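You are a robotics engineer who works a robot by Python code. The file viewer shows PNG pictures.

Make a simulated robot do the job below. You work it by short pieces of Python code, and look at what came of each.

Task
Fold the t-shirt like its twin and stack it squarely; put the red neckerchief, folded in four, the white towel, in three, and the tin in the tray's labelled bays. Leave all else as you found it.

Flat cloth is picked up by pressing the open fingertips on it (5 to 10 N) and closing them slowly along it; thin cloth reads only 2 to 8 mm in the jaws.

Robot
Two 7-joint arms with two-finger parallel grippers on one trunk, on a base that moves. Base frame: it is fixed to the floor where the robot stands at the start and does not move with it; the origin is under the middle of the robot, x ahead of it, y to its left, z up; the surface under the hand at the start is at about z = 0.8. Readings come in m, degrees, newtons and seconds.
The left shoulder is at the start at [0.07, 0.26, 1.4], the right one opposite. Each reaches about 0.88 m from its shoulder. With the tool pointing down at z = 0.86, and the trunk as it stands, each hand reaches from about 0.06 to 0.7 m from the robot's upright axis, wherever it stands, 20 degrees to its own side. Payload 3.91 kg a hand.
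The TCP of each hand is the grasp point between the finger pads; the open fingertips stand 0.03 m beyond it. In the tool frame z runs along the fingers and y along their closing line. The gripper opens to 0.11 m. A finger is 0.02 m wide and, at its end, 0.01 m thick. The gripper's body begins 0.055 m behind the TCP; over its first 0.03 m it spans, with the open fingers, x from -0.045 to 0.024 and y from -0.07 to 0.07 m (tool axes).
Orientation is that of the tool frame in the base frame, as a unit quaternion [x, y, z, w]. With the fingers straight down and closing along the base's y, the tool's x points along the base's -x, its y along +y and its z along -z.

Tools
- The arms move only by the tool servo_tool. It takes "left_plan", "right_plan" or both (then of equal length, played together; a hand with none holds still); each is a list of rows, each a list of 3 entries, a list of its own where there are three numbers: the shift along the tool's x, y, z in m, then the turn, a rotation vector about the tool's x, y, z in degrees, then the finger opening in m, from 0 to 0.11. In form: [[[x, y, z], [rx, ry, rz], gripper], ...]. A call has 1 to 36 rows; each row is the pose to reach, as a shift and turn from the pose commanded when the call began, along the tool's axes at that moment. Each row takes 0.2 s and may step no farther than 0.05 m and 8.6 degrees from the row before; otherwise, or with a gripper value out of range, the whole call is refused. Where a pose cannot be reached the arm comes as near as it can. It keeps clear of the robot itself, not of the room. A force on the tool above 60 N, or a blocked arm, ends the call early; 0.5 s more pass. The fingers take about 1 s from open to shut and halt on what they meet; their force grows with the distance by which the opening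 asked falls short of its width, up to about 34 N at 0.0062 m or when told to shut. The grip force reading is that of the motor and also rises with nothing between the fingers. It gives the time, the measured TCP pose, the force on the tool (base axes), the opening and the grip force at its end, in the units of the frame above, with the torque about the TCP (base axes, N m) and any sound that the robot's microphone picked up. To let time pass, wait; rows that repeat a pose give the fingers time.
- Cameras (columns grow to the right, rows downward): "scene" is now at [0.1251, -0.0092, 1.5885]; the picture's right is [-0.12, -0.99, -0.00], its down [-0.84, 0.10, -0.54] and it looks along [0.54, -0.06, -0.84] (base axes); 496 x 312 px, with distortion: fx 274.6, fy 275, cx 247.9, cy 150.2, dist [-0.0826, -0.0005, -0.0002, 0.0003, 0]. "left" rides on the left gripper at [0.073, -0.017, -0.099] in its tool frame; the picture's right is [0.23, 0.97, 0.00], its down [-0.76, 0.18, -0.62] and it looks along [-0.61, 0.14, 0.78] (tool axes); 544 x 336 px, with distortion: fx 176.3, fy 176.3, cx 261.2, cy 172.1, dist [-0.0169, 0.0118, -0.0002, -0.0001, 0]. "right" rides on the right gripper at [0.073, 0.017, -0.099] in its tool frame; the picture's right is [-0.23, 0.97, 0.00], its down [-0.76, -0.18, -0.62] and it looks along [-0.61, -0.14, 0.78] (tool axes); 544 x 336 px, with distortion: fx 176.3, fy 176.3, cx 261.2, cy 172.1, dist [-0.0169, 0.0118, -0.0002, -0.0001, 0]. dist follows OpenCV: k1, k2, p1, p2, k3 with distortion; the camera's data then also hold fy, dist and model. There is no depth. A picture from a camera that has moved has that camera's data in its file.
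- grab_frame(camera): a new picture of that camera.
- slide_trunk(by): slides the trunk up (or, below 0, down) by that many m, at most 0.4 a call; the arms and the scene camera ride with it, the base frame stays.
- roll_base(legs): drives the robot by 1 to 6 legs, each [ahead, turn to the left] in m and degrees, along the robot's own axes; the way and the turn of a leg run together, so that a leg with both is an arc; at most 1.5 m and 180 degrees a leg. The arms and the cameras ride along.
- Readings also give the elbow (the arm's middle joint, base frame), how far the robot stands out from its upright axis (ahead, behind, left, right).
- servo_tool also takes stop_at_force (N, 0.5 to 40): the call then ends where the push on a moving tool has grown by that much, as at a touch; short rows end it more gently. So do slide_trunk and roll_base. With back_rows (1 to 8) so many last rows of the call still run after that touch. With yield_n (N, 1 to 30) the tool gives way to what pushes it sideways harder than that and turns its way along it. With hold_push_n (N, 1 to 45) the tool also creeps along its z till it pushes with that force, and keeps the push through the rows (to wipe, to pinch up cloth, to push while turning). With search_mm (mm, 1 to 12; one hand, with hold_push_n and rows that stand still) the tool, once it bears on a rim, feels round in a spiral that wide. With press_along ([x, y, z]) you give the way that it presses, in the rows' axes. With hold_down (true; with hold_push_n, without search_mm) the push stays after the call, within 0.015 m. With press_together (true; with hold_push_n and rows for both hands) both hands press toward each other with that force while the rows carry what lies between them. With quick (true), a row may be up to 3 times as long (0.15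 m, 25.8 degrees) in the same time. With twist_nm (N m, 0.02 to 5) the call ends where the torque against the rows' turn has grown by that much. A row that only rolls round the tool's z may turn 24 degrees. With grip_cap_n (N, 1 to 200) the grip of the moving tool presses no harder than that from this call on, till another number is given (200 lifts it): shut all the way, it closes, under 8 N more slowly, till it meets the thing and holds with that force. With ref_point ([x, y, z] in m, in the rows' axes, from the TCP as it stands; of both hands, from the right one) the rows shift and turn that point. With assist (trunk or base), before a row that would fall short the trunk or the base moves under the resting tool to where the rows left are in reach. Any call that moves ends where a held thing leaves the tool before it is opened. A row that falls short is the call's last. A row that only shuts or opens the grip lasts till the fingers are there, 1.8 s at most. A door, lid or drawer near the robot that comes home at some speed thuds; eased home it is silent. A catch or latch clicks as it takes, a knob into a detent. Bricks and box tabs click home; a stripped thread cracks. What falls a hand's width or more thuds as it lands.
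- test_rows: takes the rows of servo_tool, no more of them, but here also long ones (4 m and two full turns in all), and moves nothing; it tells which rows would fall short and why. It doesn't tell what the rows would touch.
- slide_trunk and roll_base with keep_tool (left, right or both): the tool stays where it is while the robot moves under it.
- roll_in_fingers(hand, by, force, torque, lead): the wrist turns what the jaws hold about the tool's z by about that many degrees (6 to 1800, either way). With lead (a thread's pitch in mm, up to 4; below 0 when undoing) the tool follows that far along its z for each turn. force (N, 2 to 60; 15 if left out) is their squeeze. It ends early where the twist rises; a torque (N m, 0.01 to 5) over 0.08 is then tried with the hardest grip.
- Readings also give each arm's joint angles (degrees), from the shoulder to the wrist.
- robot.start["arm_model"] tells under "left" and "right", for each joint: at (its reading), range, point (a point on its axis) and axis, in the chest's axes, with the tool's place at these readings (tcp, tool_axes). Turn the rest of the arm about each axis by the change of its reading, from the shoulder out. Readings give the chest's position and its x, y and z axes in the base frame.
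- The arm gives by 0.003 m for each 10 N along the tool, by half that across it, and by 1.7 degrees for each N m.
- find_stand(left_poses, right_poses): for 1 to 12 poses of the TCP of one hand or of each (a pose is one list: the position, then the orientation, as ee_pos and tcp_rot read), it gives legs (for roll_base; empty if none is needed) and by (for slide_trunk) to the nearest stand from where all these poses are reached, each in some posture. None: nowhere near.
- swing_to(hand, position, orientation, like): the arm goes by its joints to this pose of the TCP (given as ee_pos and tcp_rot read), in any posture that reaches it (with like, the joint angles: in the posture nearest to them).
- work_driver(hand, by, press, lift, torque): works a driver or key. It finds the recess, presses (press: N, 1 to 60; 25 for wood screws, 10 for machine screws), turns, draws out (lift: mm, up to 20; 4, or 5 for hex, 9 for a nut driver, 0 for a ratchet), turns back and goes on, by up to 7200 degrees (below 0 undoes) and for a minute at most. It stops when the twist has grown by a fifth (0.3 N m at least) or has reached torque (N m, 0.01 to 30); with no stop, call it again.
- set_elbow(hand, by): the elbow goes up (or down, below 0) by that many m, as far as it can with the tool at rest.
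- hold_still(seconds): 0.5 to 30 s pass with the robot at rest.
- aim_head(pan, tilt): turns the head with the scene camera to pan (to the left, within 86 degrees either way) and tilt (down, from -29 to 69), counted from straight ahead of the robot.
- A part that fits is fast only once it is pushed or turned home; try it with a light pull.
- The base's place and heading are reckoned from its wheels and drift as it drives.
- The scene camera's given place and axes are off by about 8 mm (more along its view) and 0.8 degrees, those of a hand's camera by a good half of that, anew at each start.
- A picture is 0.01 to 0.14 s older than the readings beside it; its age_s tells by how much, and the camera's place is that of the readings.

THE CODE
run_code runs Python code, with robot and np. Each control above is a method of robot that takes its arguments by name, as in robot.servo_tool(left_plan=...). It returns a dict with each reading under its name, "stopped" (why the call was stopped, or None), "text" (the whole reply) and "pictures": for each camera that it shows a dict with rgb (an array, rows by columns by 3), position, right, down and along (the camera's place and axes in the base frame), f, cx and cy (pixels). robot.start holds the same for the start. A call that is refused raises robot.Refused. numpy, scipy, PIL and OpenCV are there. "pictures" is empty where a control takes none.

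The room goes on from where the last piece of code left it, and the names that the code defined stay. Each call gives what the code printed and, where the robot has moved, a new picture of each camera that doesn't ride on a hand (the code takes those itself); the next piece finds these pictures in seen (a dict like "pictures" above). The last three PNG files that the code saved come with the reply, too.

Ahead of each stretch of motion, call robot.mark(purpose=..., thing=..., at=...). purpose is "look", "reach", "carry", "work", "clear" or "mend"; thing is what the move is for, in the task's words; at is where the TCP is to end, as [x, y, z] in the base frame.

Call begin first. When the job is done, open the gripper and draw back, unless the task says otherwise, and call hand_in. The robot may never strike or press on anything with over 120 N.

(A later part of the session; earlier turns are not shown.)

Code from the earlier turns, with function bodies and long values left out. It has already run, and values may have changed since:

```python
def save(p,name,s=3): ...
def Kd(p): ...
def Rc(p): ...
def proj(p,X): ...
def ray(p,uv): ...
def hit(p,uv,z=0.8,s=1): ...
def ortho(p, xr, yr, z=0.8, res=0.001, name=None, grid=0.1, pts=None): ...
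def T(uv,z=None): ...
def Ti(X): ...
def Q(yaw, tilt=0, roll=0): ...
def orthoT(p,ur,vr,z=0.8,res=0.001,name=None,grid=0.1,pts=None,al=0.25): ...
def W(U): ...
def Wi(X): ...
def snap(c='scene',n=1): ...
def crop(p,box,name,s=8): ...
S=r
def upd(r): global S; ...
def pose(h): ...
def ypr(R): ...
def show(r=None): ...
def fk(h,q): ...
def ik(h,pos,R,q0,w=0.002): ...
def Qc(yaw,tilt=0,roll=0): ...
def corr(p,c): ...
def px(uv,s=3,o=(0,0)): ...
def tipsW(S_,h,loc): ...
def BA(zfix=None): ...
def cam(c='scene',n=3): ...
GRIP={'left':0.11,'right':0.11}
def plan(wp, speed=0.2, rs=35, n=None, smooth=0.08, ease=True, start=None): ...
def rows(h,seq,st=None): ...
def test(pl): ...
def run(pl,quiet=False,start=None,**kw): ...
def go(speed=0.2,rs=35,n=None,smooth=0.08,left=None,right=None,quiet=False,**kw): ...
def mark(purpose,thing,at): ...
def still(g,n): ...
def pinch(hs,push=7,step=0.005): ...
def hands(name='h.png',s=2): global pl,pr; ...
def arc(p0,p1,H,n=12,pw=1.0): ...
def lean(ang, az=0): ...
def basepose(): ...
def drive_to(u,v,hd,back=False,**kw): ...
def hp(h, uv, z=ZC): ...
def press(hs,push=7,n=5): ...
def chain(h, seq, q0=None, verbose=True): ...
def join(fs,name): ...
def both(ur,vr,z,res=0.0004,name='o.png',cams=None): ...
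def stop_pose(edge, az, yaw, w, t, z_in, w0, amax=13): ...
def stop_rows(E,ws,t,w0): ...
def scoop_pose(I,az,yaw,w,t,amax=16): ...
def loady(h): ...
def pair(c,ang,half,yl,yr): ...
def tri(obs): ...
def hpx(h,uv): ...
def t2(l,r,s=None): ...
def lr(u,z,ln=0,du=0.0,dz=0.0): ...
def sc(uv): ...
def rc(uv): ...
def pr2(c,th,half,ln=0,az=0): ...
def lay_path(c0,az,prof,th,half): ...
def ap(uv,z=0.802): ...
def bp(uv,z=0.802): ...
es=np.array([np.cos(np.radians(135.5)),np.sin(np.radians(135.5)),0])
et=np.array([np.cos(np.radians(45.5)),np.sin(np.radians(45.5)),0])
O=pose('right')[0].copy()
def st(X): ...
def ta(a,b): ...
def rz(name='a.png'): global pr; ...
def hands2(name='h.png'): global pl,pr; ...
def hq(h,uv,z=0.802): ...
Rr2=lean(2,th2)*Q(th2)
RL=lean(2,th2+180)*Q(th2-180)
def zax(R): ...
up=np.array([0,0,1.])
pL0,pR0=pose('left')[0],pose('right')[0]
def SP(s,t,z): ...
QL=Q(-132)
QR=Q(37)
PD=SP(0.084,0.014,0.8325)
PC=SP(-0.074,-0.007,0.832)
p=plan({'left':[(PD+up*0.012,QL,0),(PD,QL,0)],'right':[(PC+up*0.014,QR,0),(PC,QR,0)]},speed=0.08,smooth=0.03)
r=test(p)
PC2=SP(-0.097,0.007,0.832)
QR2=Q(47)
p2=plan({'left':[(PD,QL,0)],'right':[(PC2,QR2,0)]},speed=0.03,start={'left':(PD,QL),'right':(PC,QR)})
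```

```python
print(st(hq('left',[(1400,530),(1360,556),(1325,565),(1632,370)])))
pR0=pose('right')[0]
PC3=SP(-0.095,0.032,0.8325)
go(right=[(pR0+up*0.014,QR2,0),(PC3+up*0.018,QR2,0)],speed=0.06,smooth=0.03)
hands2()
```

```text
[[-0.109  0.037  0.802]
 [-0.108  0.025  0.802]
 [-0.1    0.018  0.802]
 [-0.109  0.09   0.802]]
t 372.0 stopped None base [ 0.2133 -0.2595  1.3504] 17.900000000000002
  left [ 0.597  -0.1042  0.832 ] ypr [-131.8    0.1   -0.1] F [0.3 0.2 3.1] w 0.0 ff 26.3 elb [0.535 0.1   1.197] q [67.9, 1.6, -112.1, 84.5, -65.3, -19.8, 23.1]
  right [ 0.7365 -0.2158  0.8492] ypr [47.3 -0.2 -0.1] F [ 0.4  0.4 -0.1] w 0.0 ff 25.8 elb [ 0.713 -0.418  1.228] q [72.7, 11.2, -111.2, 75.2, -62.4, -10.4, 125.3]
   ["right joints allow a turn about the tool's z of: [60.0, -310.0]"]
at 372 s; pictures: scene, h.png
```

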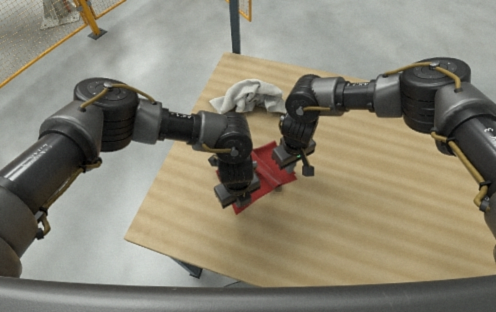

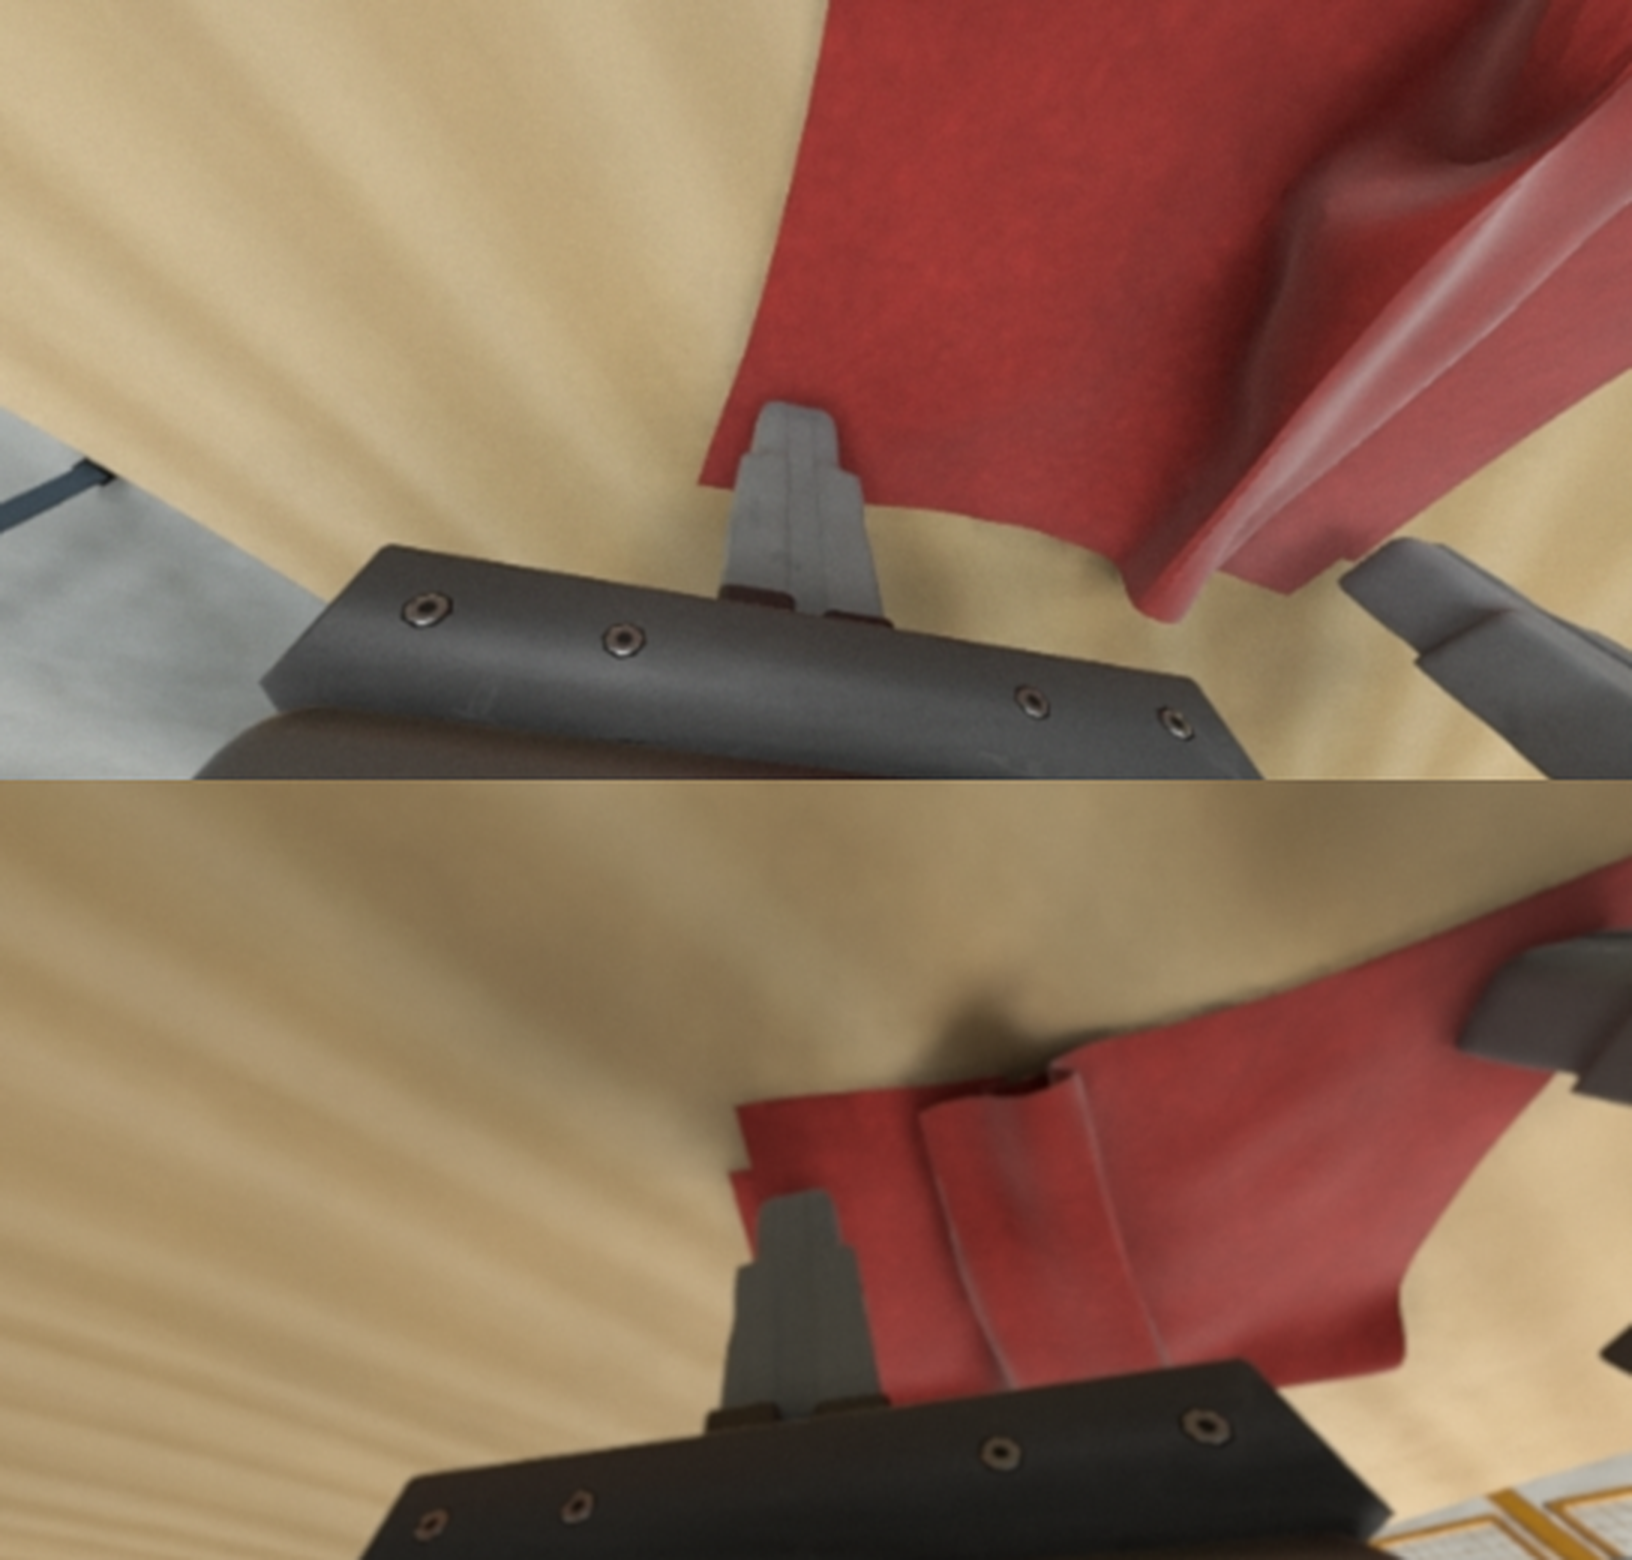

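```python
print(st(hq('right',[(736,1106),(728,1172),(750,1168)])))
PC3=SP(-0.093,0.033,0.8325)
go(right=[(PC3,QR2,0)],speed=0.06,quiet=True)
PD=pose('left')[0]; PC3=pose('right')[0]
PD2=PD+es*0.048-et*0.002; PC4=PC3-es*0.052-et*0.006
p2=plan({'left':[(PD2,QL,0)],'right':[(PC4,Q(47),0)]},speed=0.04)
r=test(p2)
if 'every row' in r['text']:
    mark('mend','red neckerchief',PC4)
    q={'left':[(PD,QL,0)]*3+p2['left'],'right':[(PC3,QR2,0)]*3+p2['right']}
    run(q,hold_push_n=3)
    hands2(); ps=cam('scene',5)
    orthoT(ps,(0.48,0.93),(-0.37,0.08),z=0.802,res=0.0005,name='o.png',grid=0.05)
```

```text
[[-0.108  0.002  0.802]
 [-0.115  0.02   0.802]
 [-0.108  0.02   0.802]]
test 9 every row is in reach
t 375.8 stopped None base [ 0.2129 -0.2596  1.3504] 17.900000000000002
  left [ 0.5621 -0.0721  0.832 ] ypr [-131.9   -0.     0.2] F [ 1.6 -1.3  2.8] w 0.0 ff 26.4 elb [0.52  0.139 1.194] q [67.4, 8.1, -112.9, 94.1, -65.1, -24.2, 25.3]
  right [ 0.7678 -0.2534  0.8319] ypr [47.  -0.1  0.1] F [-1.5  2.1  3.2] w 0.0 ff 26.0 elb [ 0.715 -0.445  1.22 ] q [71.3, 15.1, -111.6, 70.7, -59.3, -8.5, 117.8]
   ["left joints allow a turn about the tool's z of: [210.0, -150.0]", "right joints allow a turn about the tool's z of: [70.0, -310.0]"]
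at 376 s; pictures: scene, h.png, o.png
```

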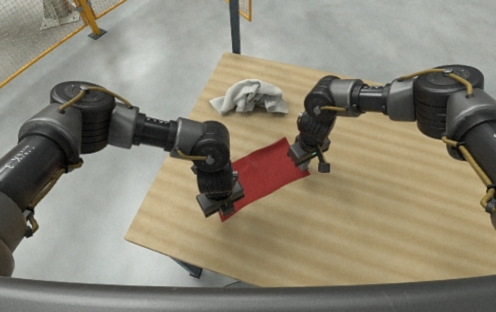

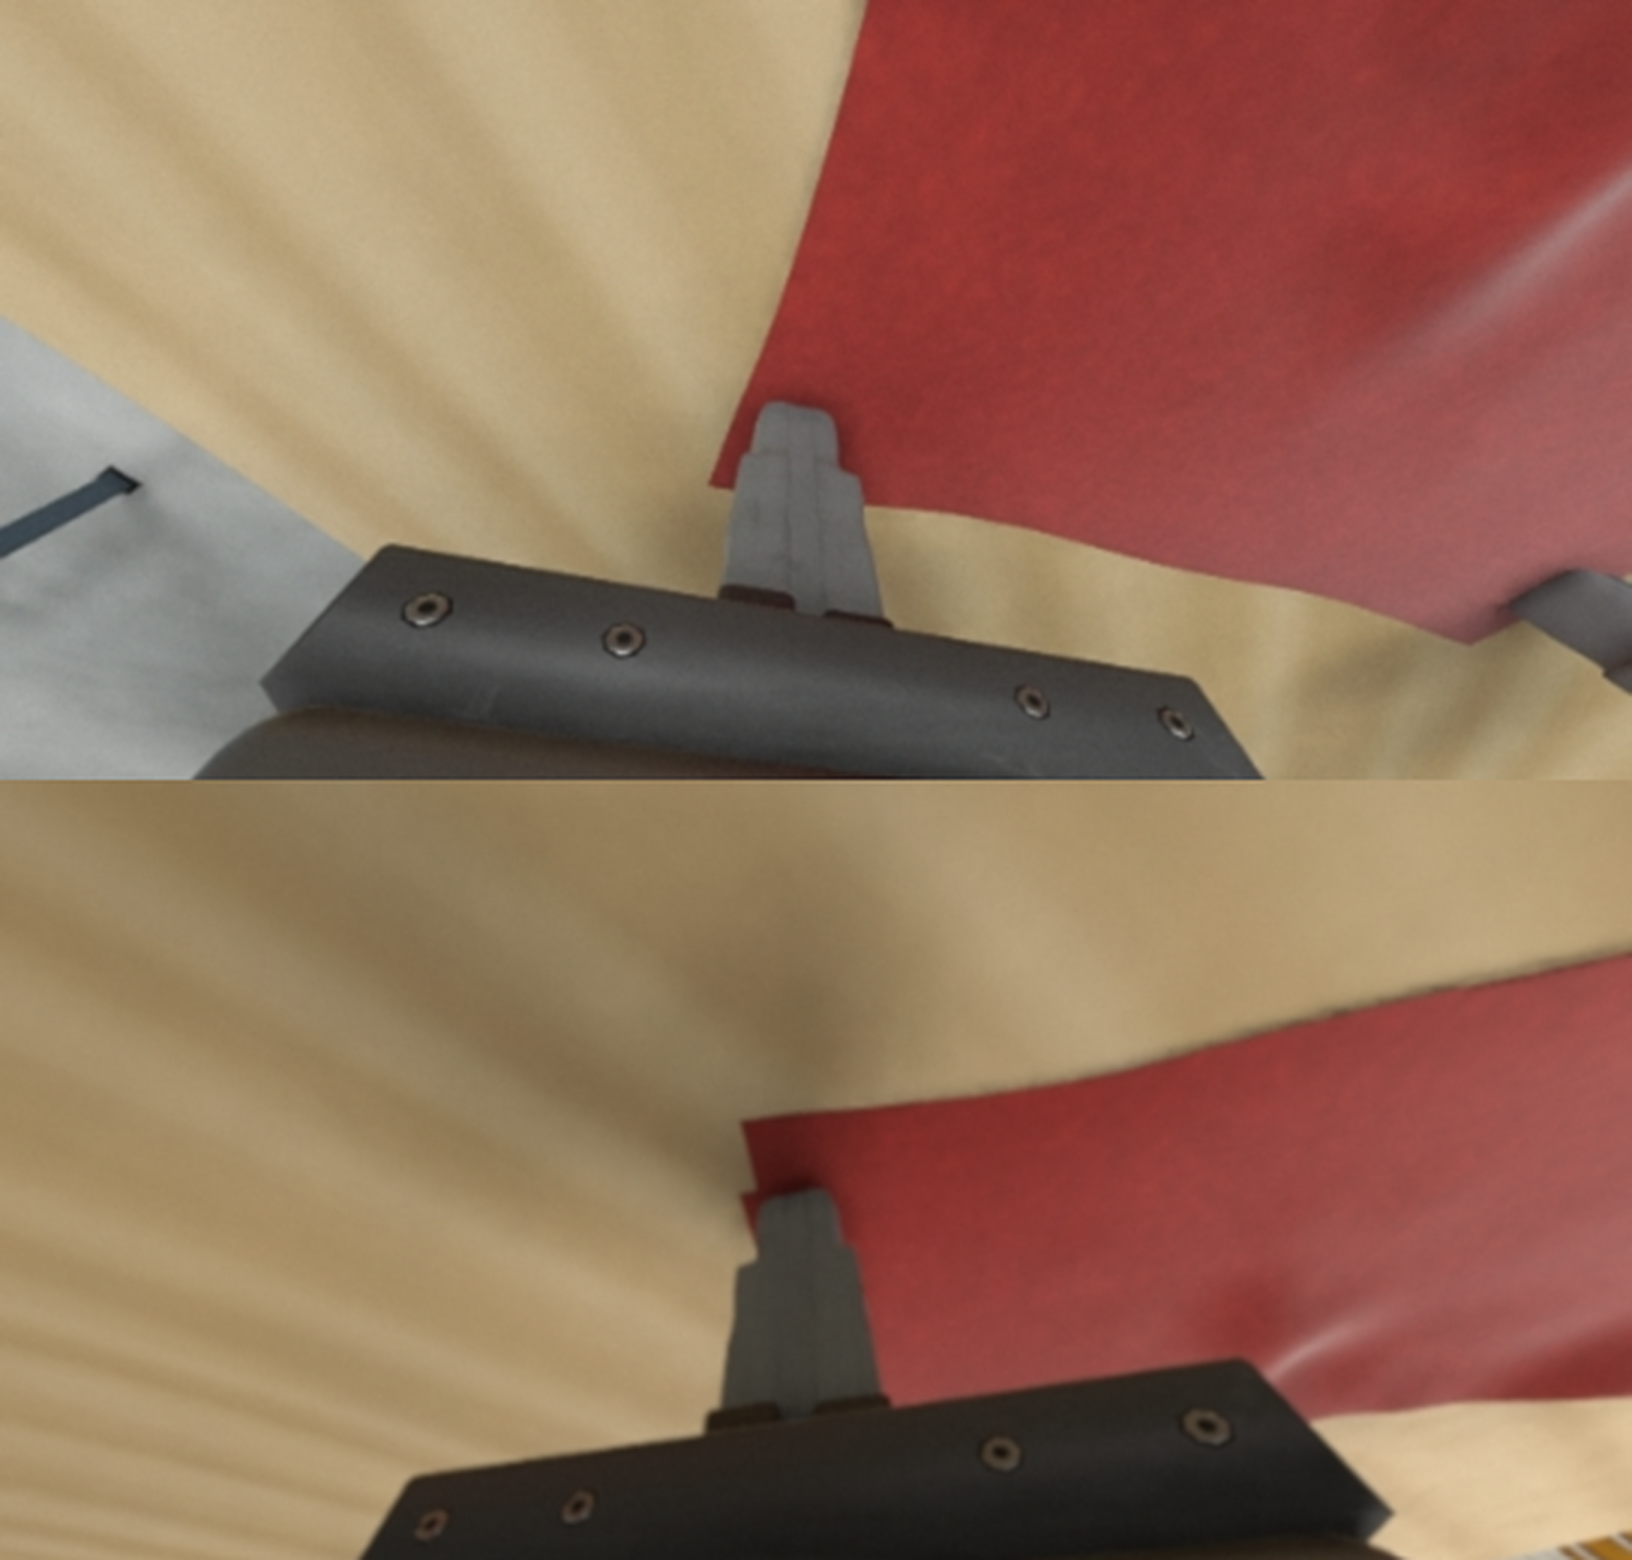

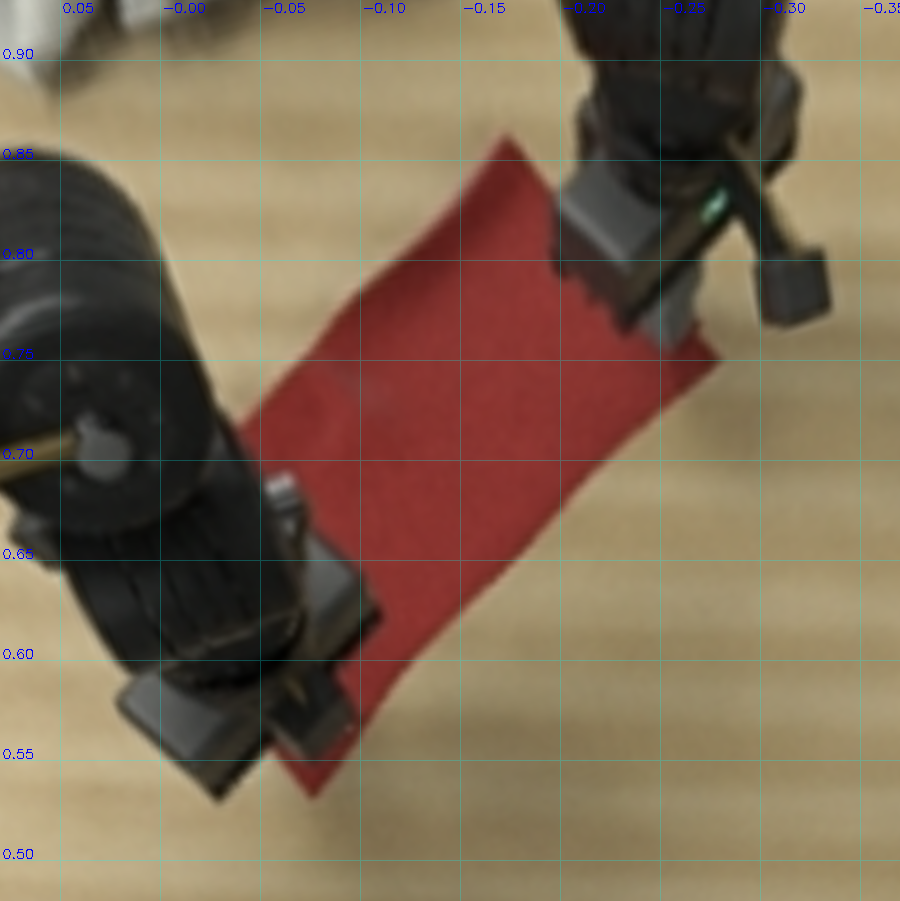

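```python
pL0,pR0=pose('left')[0],pose('right')[0]
th2=47.0
Rr2=lean(2,th2)*Q(th2); RL=lean(2,th2+180)*Q(th2-180)
PR=SP(-0.004,0.018,0.8025)-0.03*zax(Rr2); PL=SP(0.0,0.121,0.8025)-0.03*zax(RL)
p=plan({'left':[(pL0+up*0.025,None,0),(SP(0.11,0.121,0.868),RL,0.04),(PL+up*0.025,RL,0.08)],
        'right':[(pR0+up*0.025,None,0),(SP(-0.11,0.018,0.862),Rr2,0.04),(PR+up*0.02,Rr2,0.08)]},speed=0.14,smooth=0.08)
r=test(p)
if 'every row' in r['text']:
    mark('reach','red neckerchief',PR)
    run(p); hands2()
```

```text
test 11 every row is in reach
t 378.5 stopped None base [ 0.2135 -0.2593  1.3499] 17.900000000000002
  left [ 0.7316 -0.0853  0.8568] ypr [-133.3    1.7   -0.1] F [-0.   0.2  0.2] w 0.0798 ff 0.1 elb [0.558 0.032 1.226] q [72.3, -9.3, -112.6, 46.4, -64.1, 1.9, -2.0]
  right [ 0.663  -0.1633  0.8515] ypr [46.7  2.1  0. ] F [ 0.4  0.3 -0.2] w 0.08 ff 0.1 elb [ 0.698 -0.382  1.211] q [70.0, 5.2, -108.6, 82.7, -65.8, -18.8, 138.1]
   ["left joints allow a turn about the tool's z of: [0.0, -140.0]", "right joints allow a turn about the tool's z of: [30.0, -330.0]"]
at 379 s; pictures: scene, h.png
```

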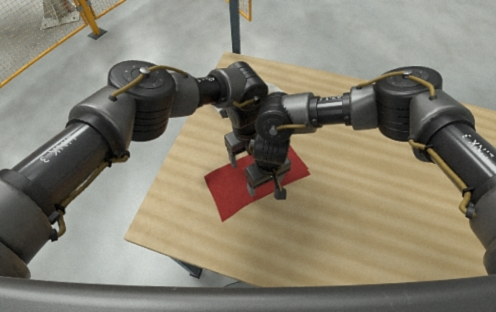

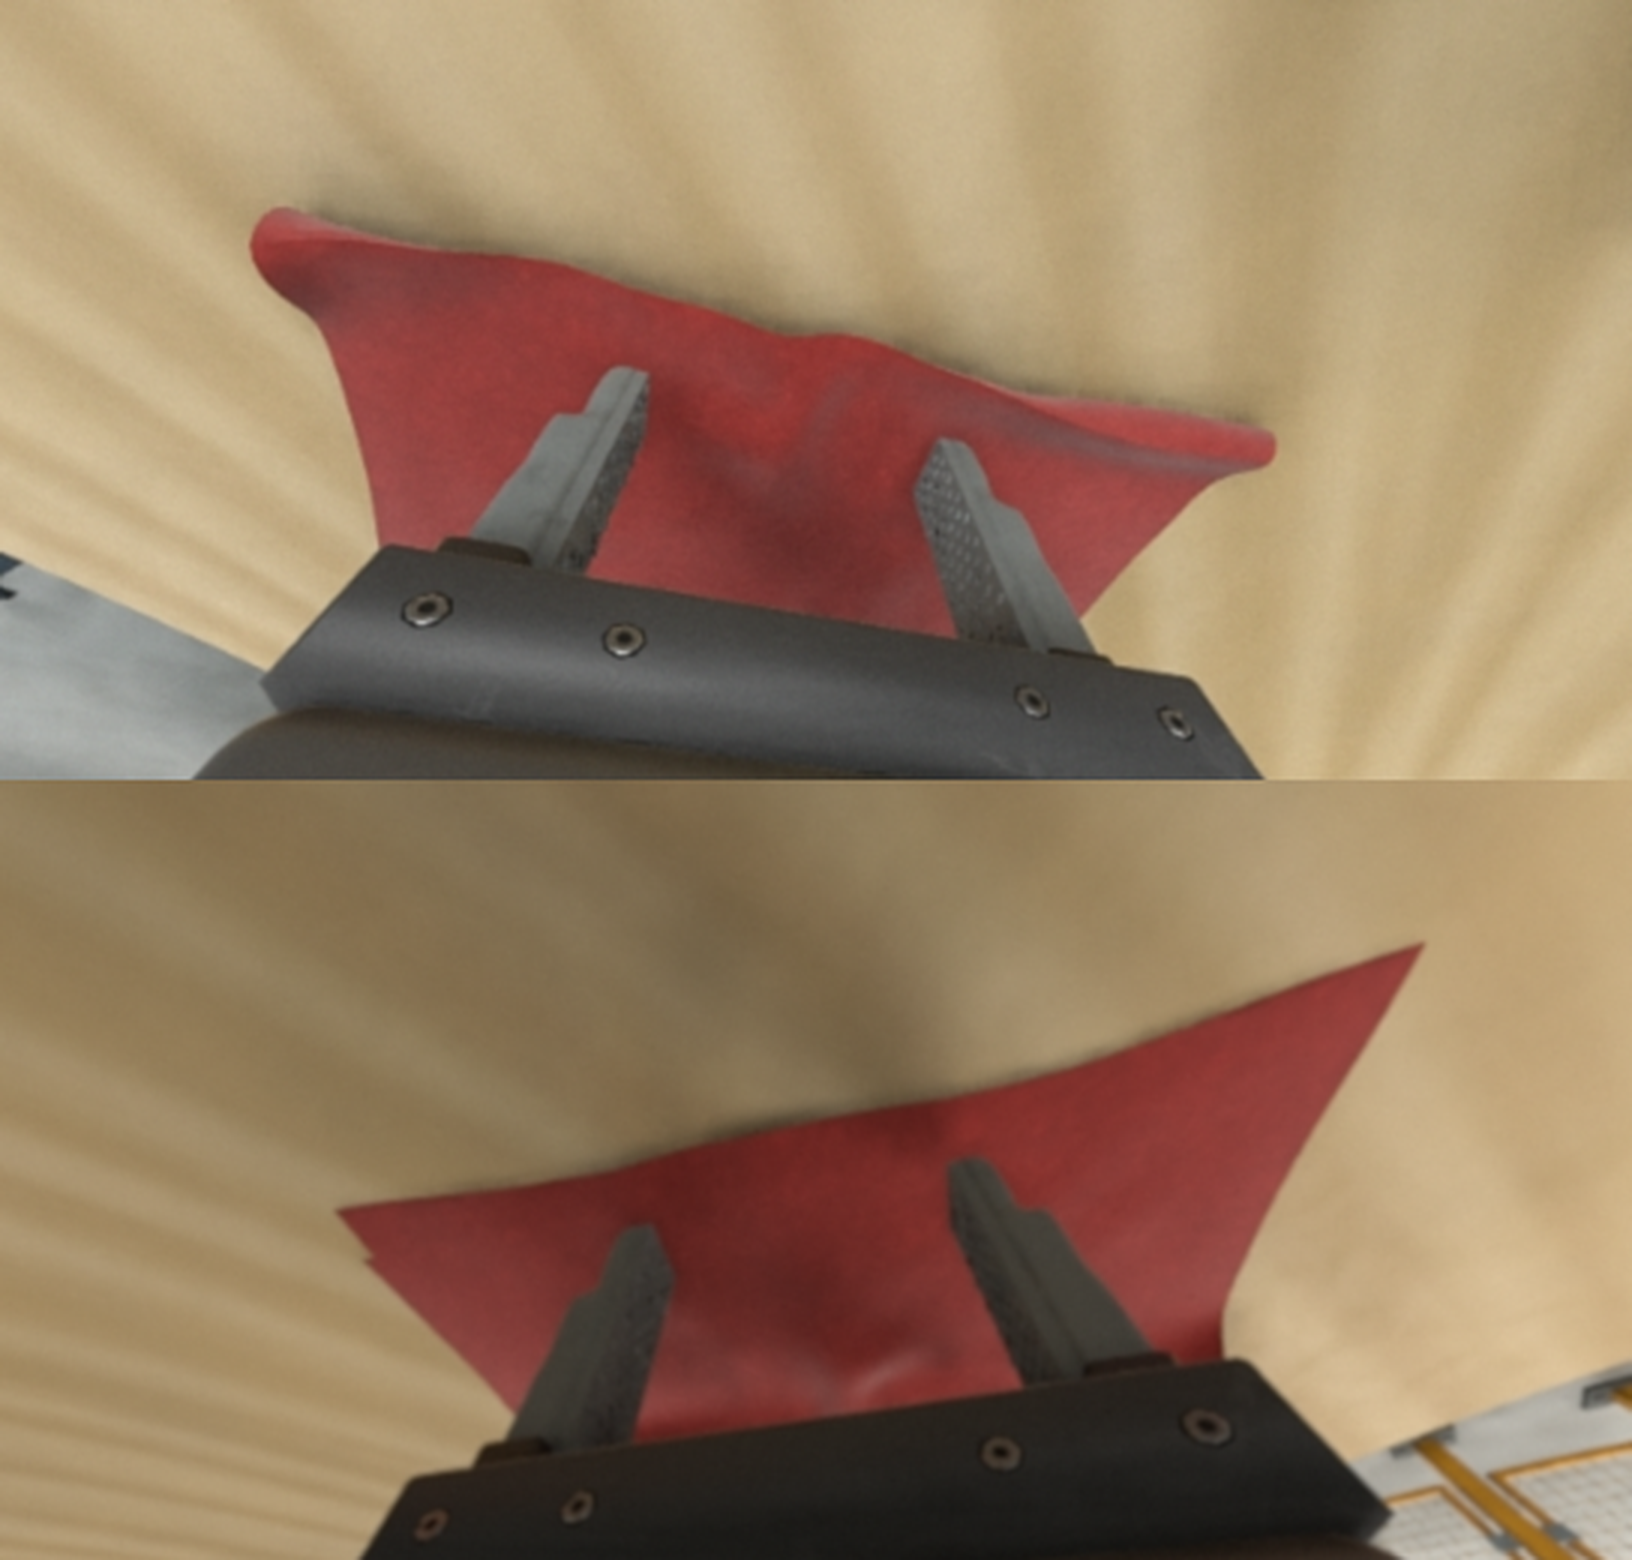

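```python
print(st(hq('right',[(335,1211),(362,1260),(373,1256),(1426,941),(1380,1020),(650,1158),(800,1125),(950,1097),(520,1410),(1240,1280)])))
print(st(hq('left',[(320,325),(378,540),(1210,485),(1085,615),(640,288),(790,335),(940,368)],0.803)))
print(st(hq('left',[(252,245),(1275,450)],0.815)))
print(st(pose('left')[0]),st(pose('right')[0]))
```

```text
[[-0.149 -0.005  0.802]
 [-0.155  0.013  0.802]
 [-0.15   0.013  0.802]
 [ 0.143 -0.013  0.802]
 [ 0.142  0.003  0.802]
 [-0.047 -0.001  0.802]
 [-0.003 -0.001  0.802]
 [ 0.038 -0.001  0.802]
 [-0.146  0.099  0.802]
 [ 0.138  0.086  0.802]]
[[ 0.139  0.108  0.803]
 [ 0.142  0.02   0.803]
 [-0.149  0.127  0.803]
 [-0.15   0.054  0.803]
 [ 0.05   0.143  0.803]
 [ 0.007  0.141  0.803]
 [-0.039  0.142  0.803]]
[[ 0.14   0.133  0.815]
 [-0.144  0.149  0.815]]
[[0.    0.122 0.857]] [[-0.005  0.018  0.852]]
at 379 s; pictures: none, as the robot has not moved
```

```python
th2=45.8
Rr2=lean(1.5,th2)*Q(th2); RL=lean(1.5,th2+180)*Q(th2-180)
PR=SP(-0.0035,0.022,0.8025)-0.03*zax(Rr2); PL=SP(-0.0035,0.125,0.803)-0.03*zax(RL)
go(left=[(PL,RL,0.08)],right=[(PR,Rr2,0.08)],speed=0.05,quiet=True)
print(st(pose('left')[0]),st(pose('right')[0]))
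gs=[0.08,0.08,0.08]+[0.08-0.006*i for i in range(1,10)]
pp=[[[0,0,0],[0,0,0],g] for g in gs]
r=upd(robot.servo_tool(left_plan=pp,right_plan=pp,hold_push_n=5))
GRIP['left']=GRIP['right']=gs[-1]
show(); hands2(); rz()
```

```text
[[-0.003  0.125  0.832]] [[-0.004  0.021  0.833]]
t 385.9 stopped None base [ 0.2125 -0.2597  1.3499] 17.900000000000002
  left [ 0.7367 -0.0857  0.8317] ypr [-134.1    1.6   -0.1] F [-0.3 -0.   5.5] w 0.026 ff 0.0 elb [0.55  0.003 1.204] q [68.0, -13.1, -112.1, 34.0, -63.3, 2.7, -10.5]
  right [ 0.6631 -0.1602  0.8321] ypr [45.9  1.9  0. ] F [0.6 1.  4.5] w 0.0244 ff 1.0 elb [ 0.69  -0.376  1.198] q [67.9, 4.1, -109.2, 78.4, -63.8, -18.8, 135.7]
   ["left joints allow a turn about the tool's z of: [0.0, -150.0]", "right joints allow a turn about the tool's z of: [50.0, -170.0]"]
at 386 s; pictures: scene, h.png, a.png
```

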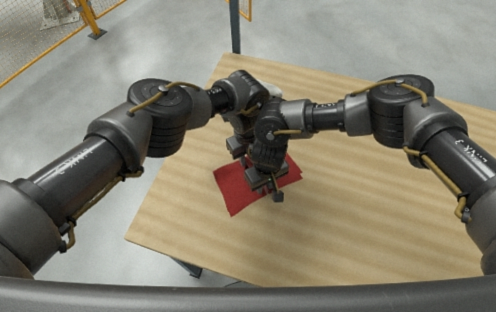

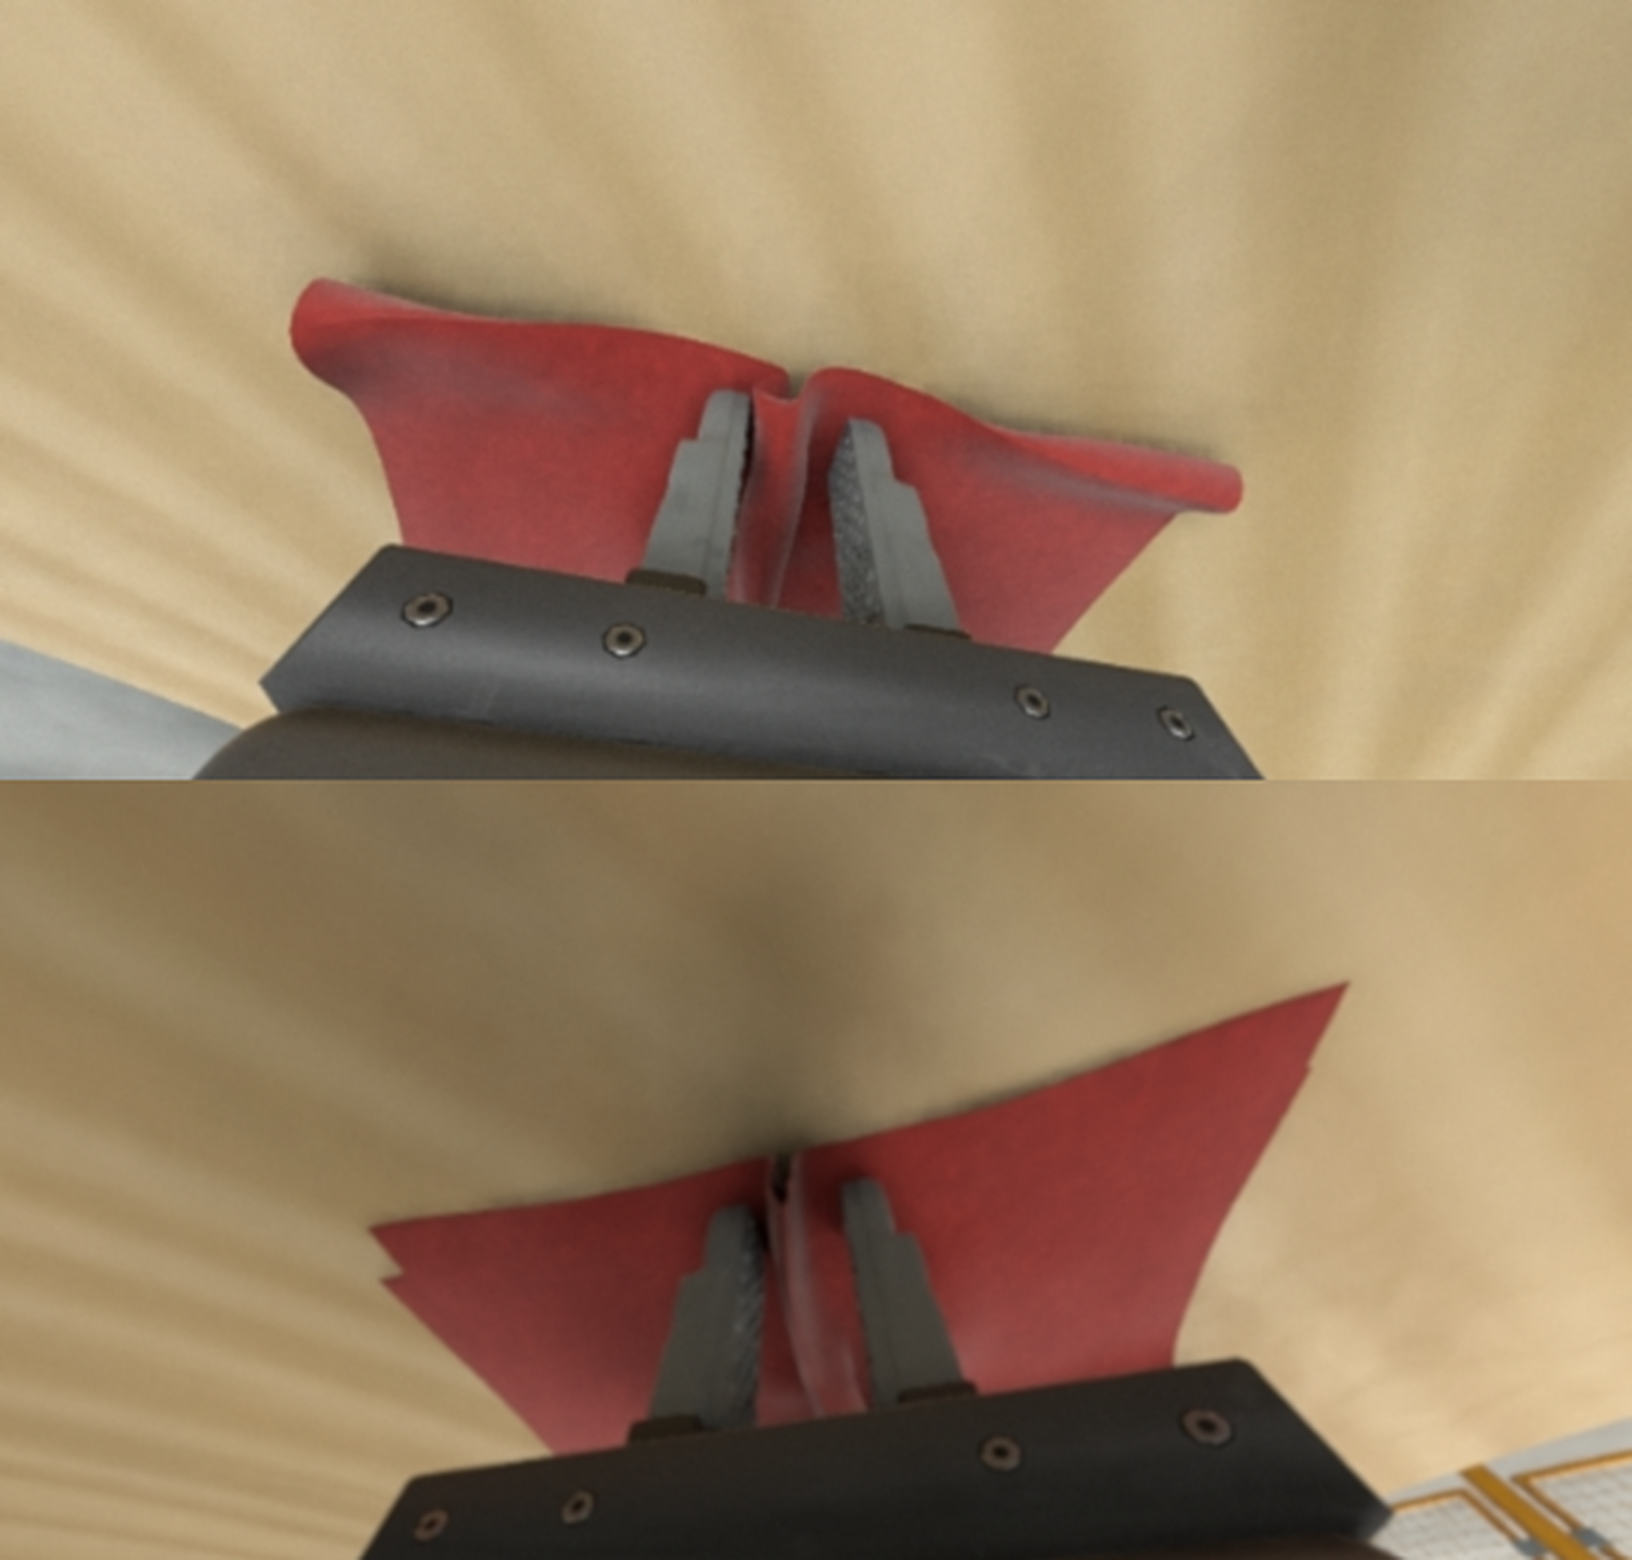

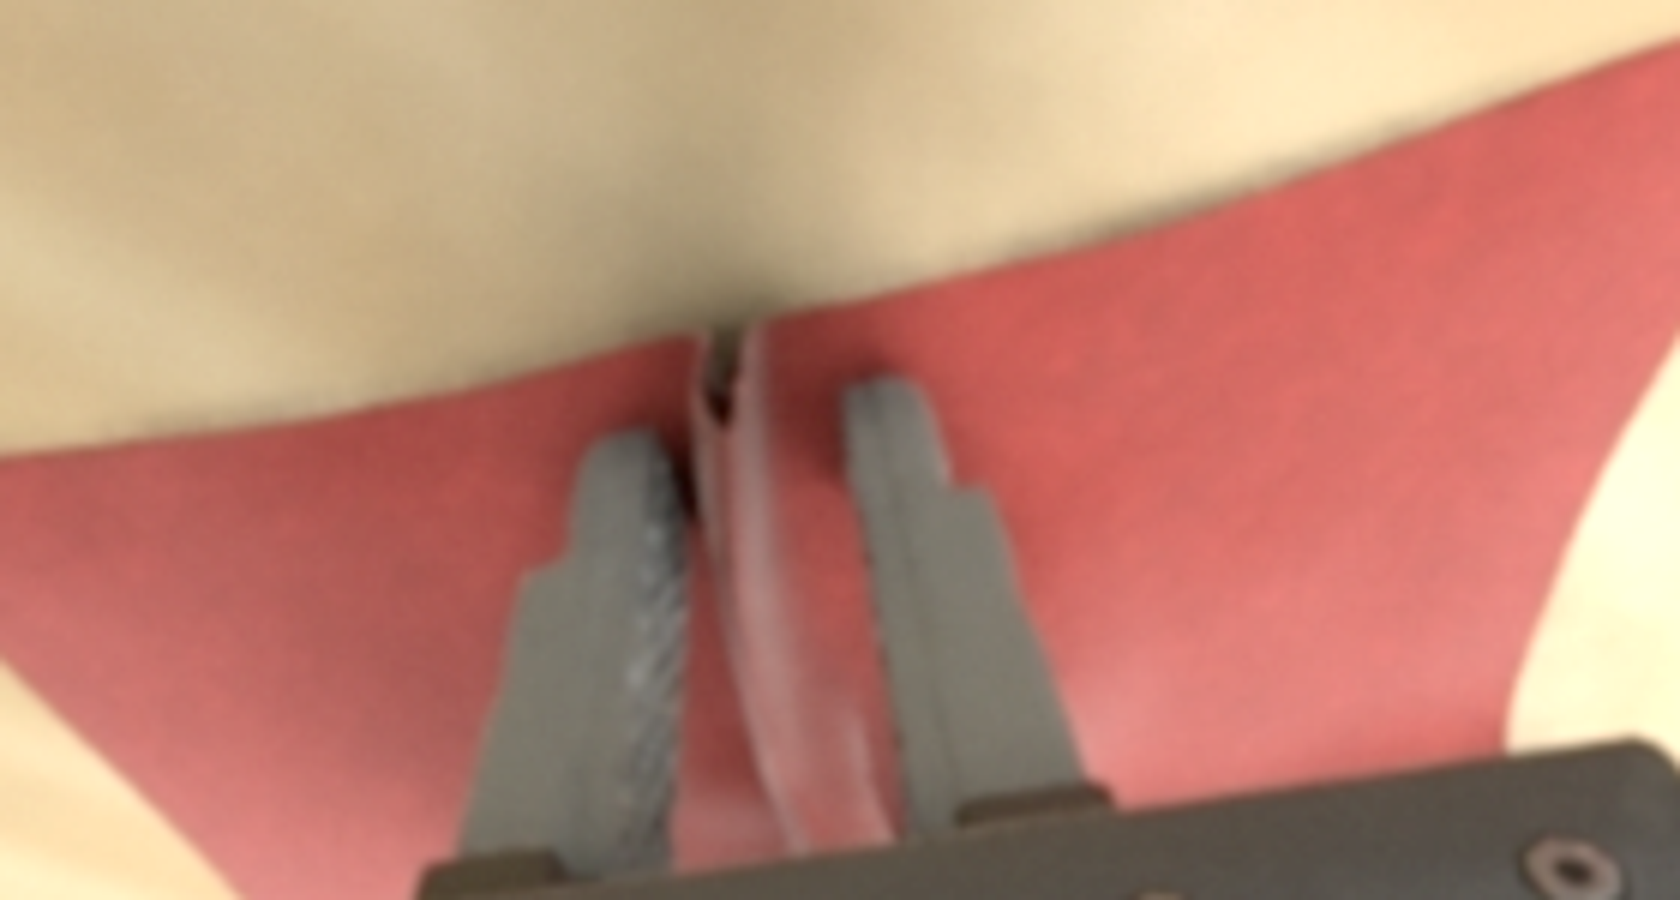

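```python
gs=[0.019,0.013,0.006,0,0]
pp=[[[0,0,0],[0,0,0],g] for g in gs]
r=upd(robot.servo_tool(left_plan=pp,right_plan=pp,hold_push_n=4))
GRIP['left']=GRIP['right']=0.0
show(); rz('a0.png')
if S['right_gripper_width' if 'right_gripper_width' in S else [k for k in S if k.startswith('right') and ('open' in k or 'width' in k)][0]]<0.007:
    pL0,pR0=pose('left')[0],pose('right')[0]
    p=plan({'left':[(pL0+up*0.07,RL,0)],'right':[(pR0+up*0.07,Rr2,0)]},speed=0.06)
    r=test(p)
    if 'every row' in r['text']:
        mark('work','red neckerchief',pR0+up*0.15)
        run(p); hands2()
```

```text
t 397.4 stopped None base [ 0.2127 -0.2597  1.3499] 17.900000000000002
  left [ 0.7361 -0.0859  0.8318] ypr [-134.     1.4    0.1] F [-0.3  0.2  4.3] w 0.0027 ff 13.8 elb [0.55  0.006 1.204] q [68.0, -12.6, -111.7, 35.1, -63.3, 1.9, -10.0]
  right [ 0.6629 -0.1602  0.8321] ypr [45.9  1.8 -0.2] F [1.3 0.6 2.5] w 0.0027 ff 34.0 elb [ 0.689 -0.376  1.196] q [67.7, 4.0, -108.8, 78.2, -64.5, -19.2, 135.7]
   ["left joints allow a turn about the tool's z of: [0.0, -150.0]", "right joints allow a turn about the tool's z of: [50.0, -170.0]"]
test 8 every row is in reach
t 399.4 stopped None base [ 0.2134 -0.2595  1.3499] 17.900000000000002
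  left [ 0.7373 -0.085   0.9004] ypr [-134.     1.9   -0.1] F [-0.5 -0.6  0.1] w 0.0027 ff 12.9 elb [0.563 0.047 1.246] q [75.1, -7.1, -104.9, 50.7, -70.9, -1.6, -2.8]
  right [ 0.6644 -0.1599  0.9008] ypr [45.9  1.6  0.1] F [ 0.9  0.8 -0.4] w 0.0027 ff 34.0 elb [ 0.708 -0.384  1.235] q [73.5, 6.1, -103.6, 88.0, -73.1, -17.0, 143.5]
   ["left joints allow a turn about the tool's z of: [10.0, -150.0]", "right joints allow a turn about the tool's z of: [30.0, -170.0]"]
at 400 s; pictures: scene, a0.png, h.png
```

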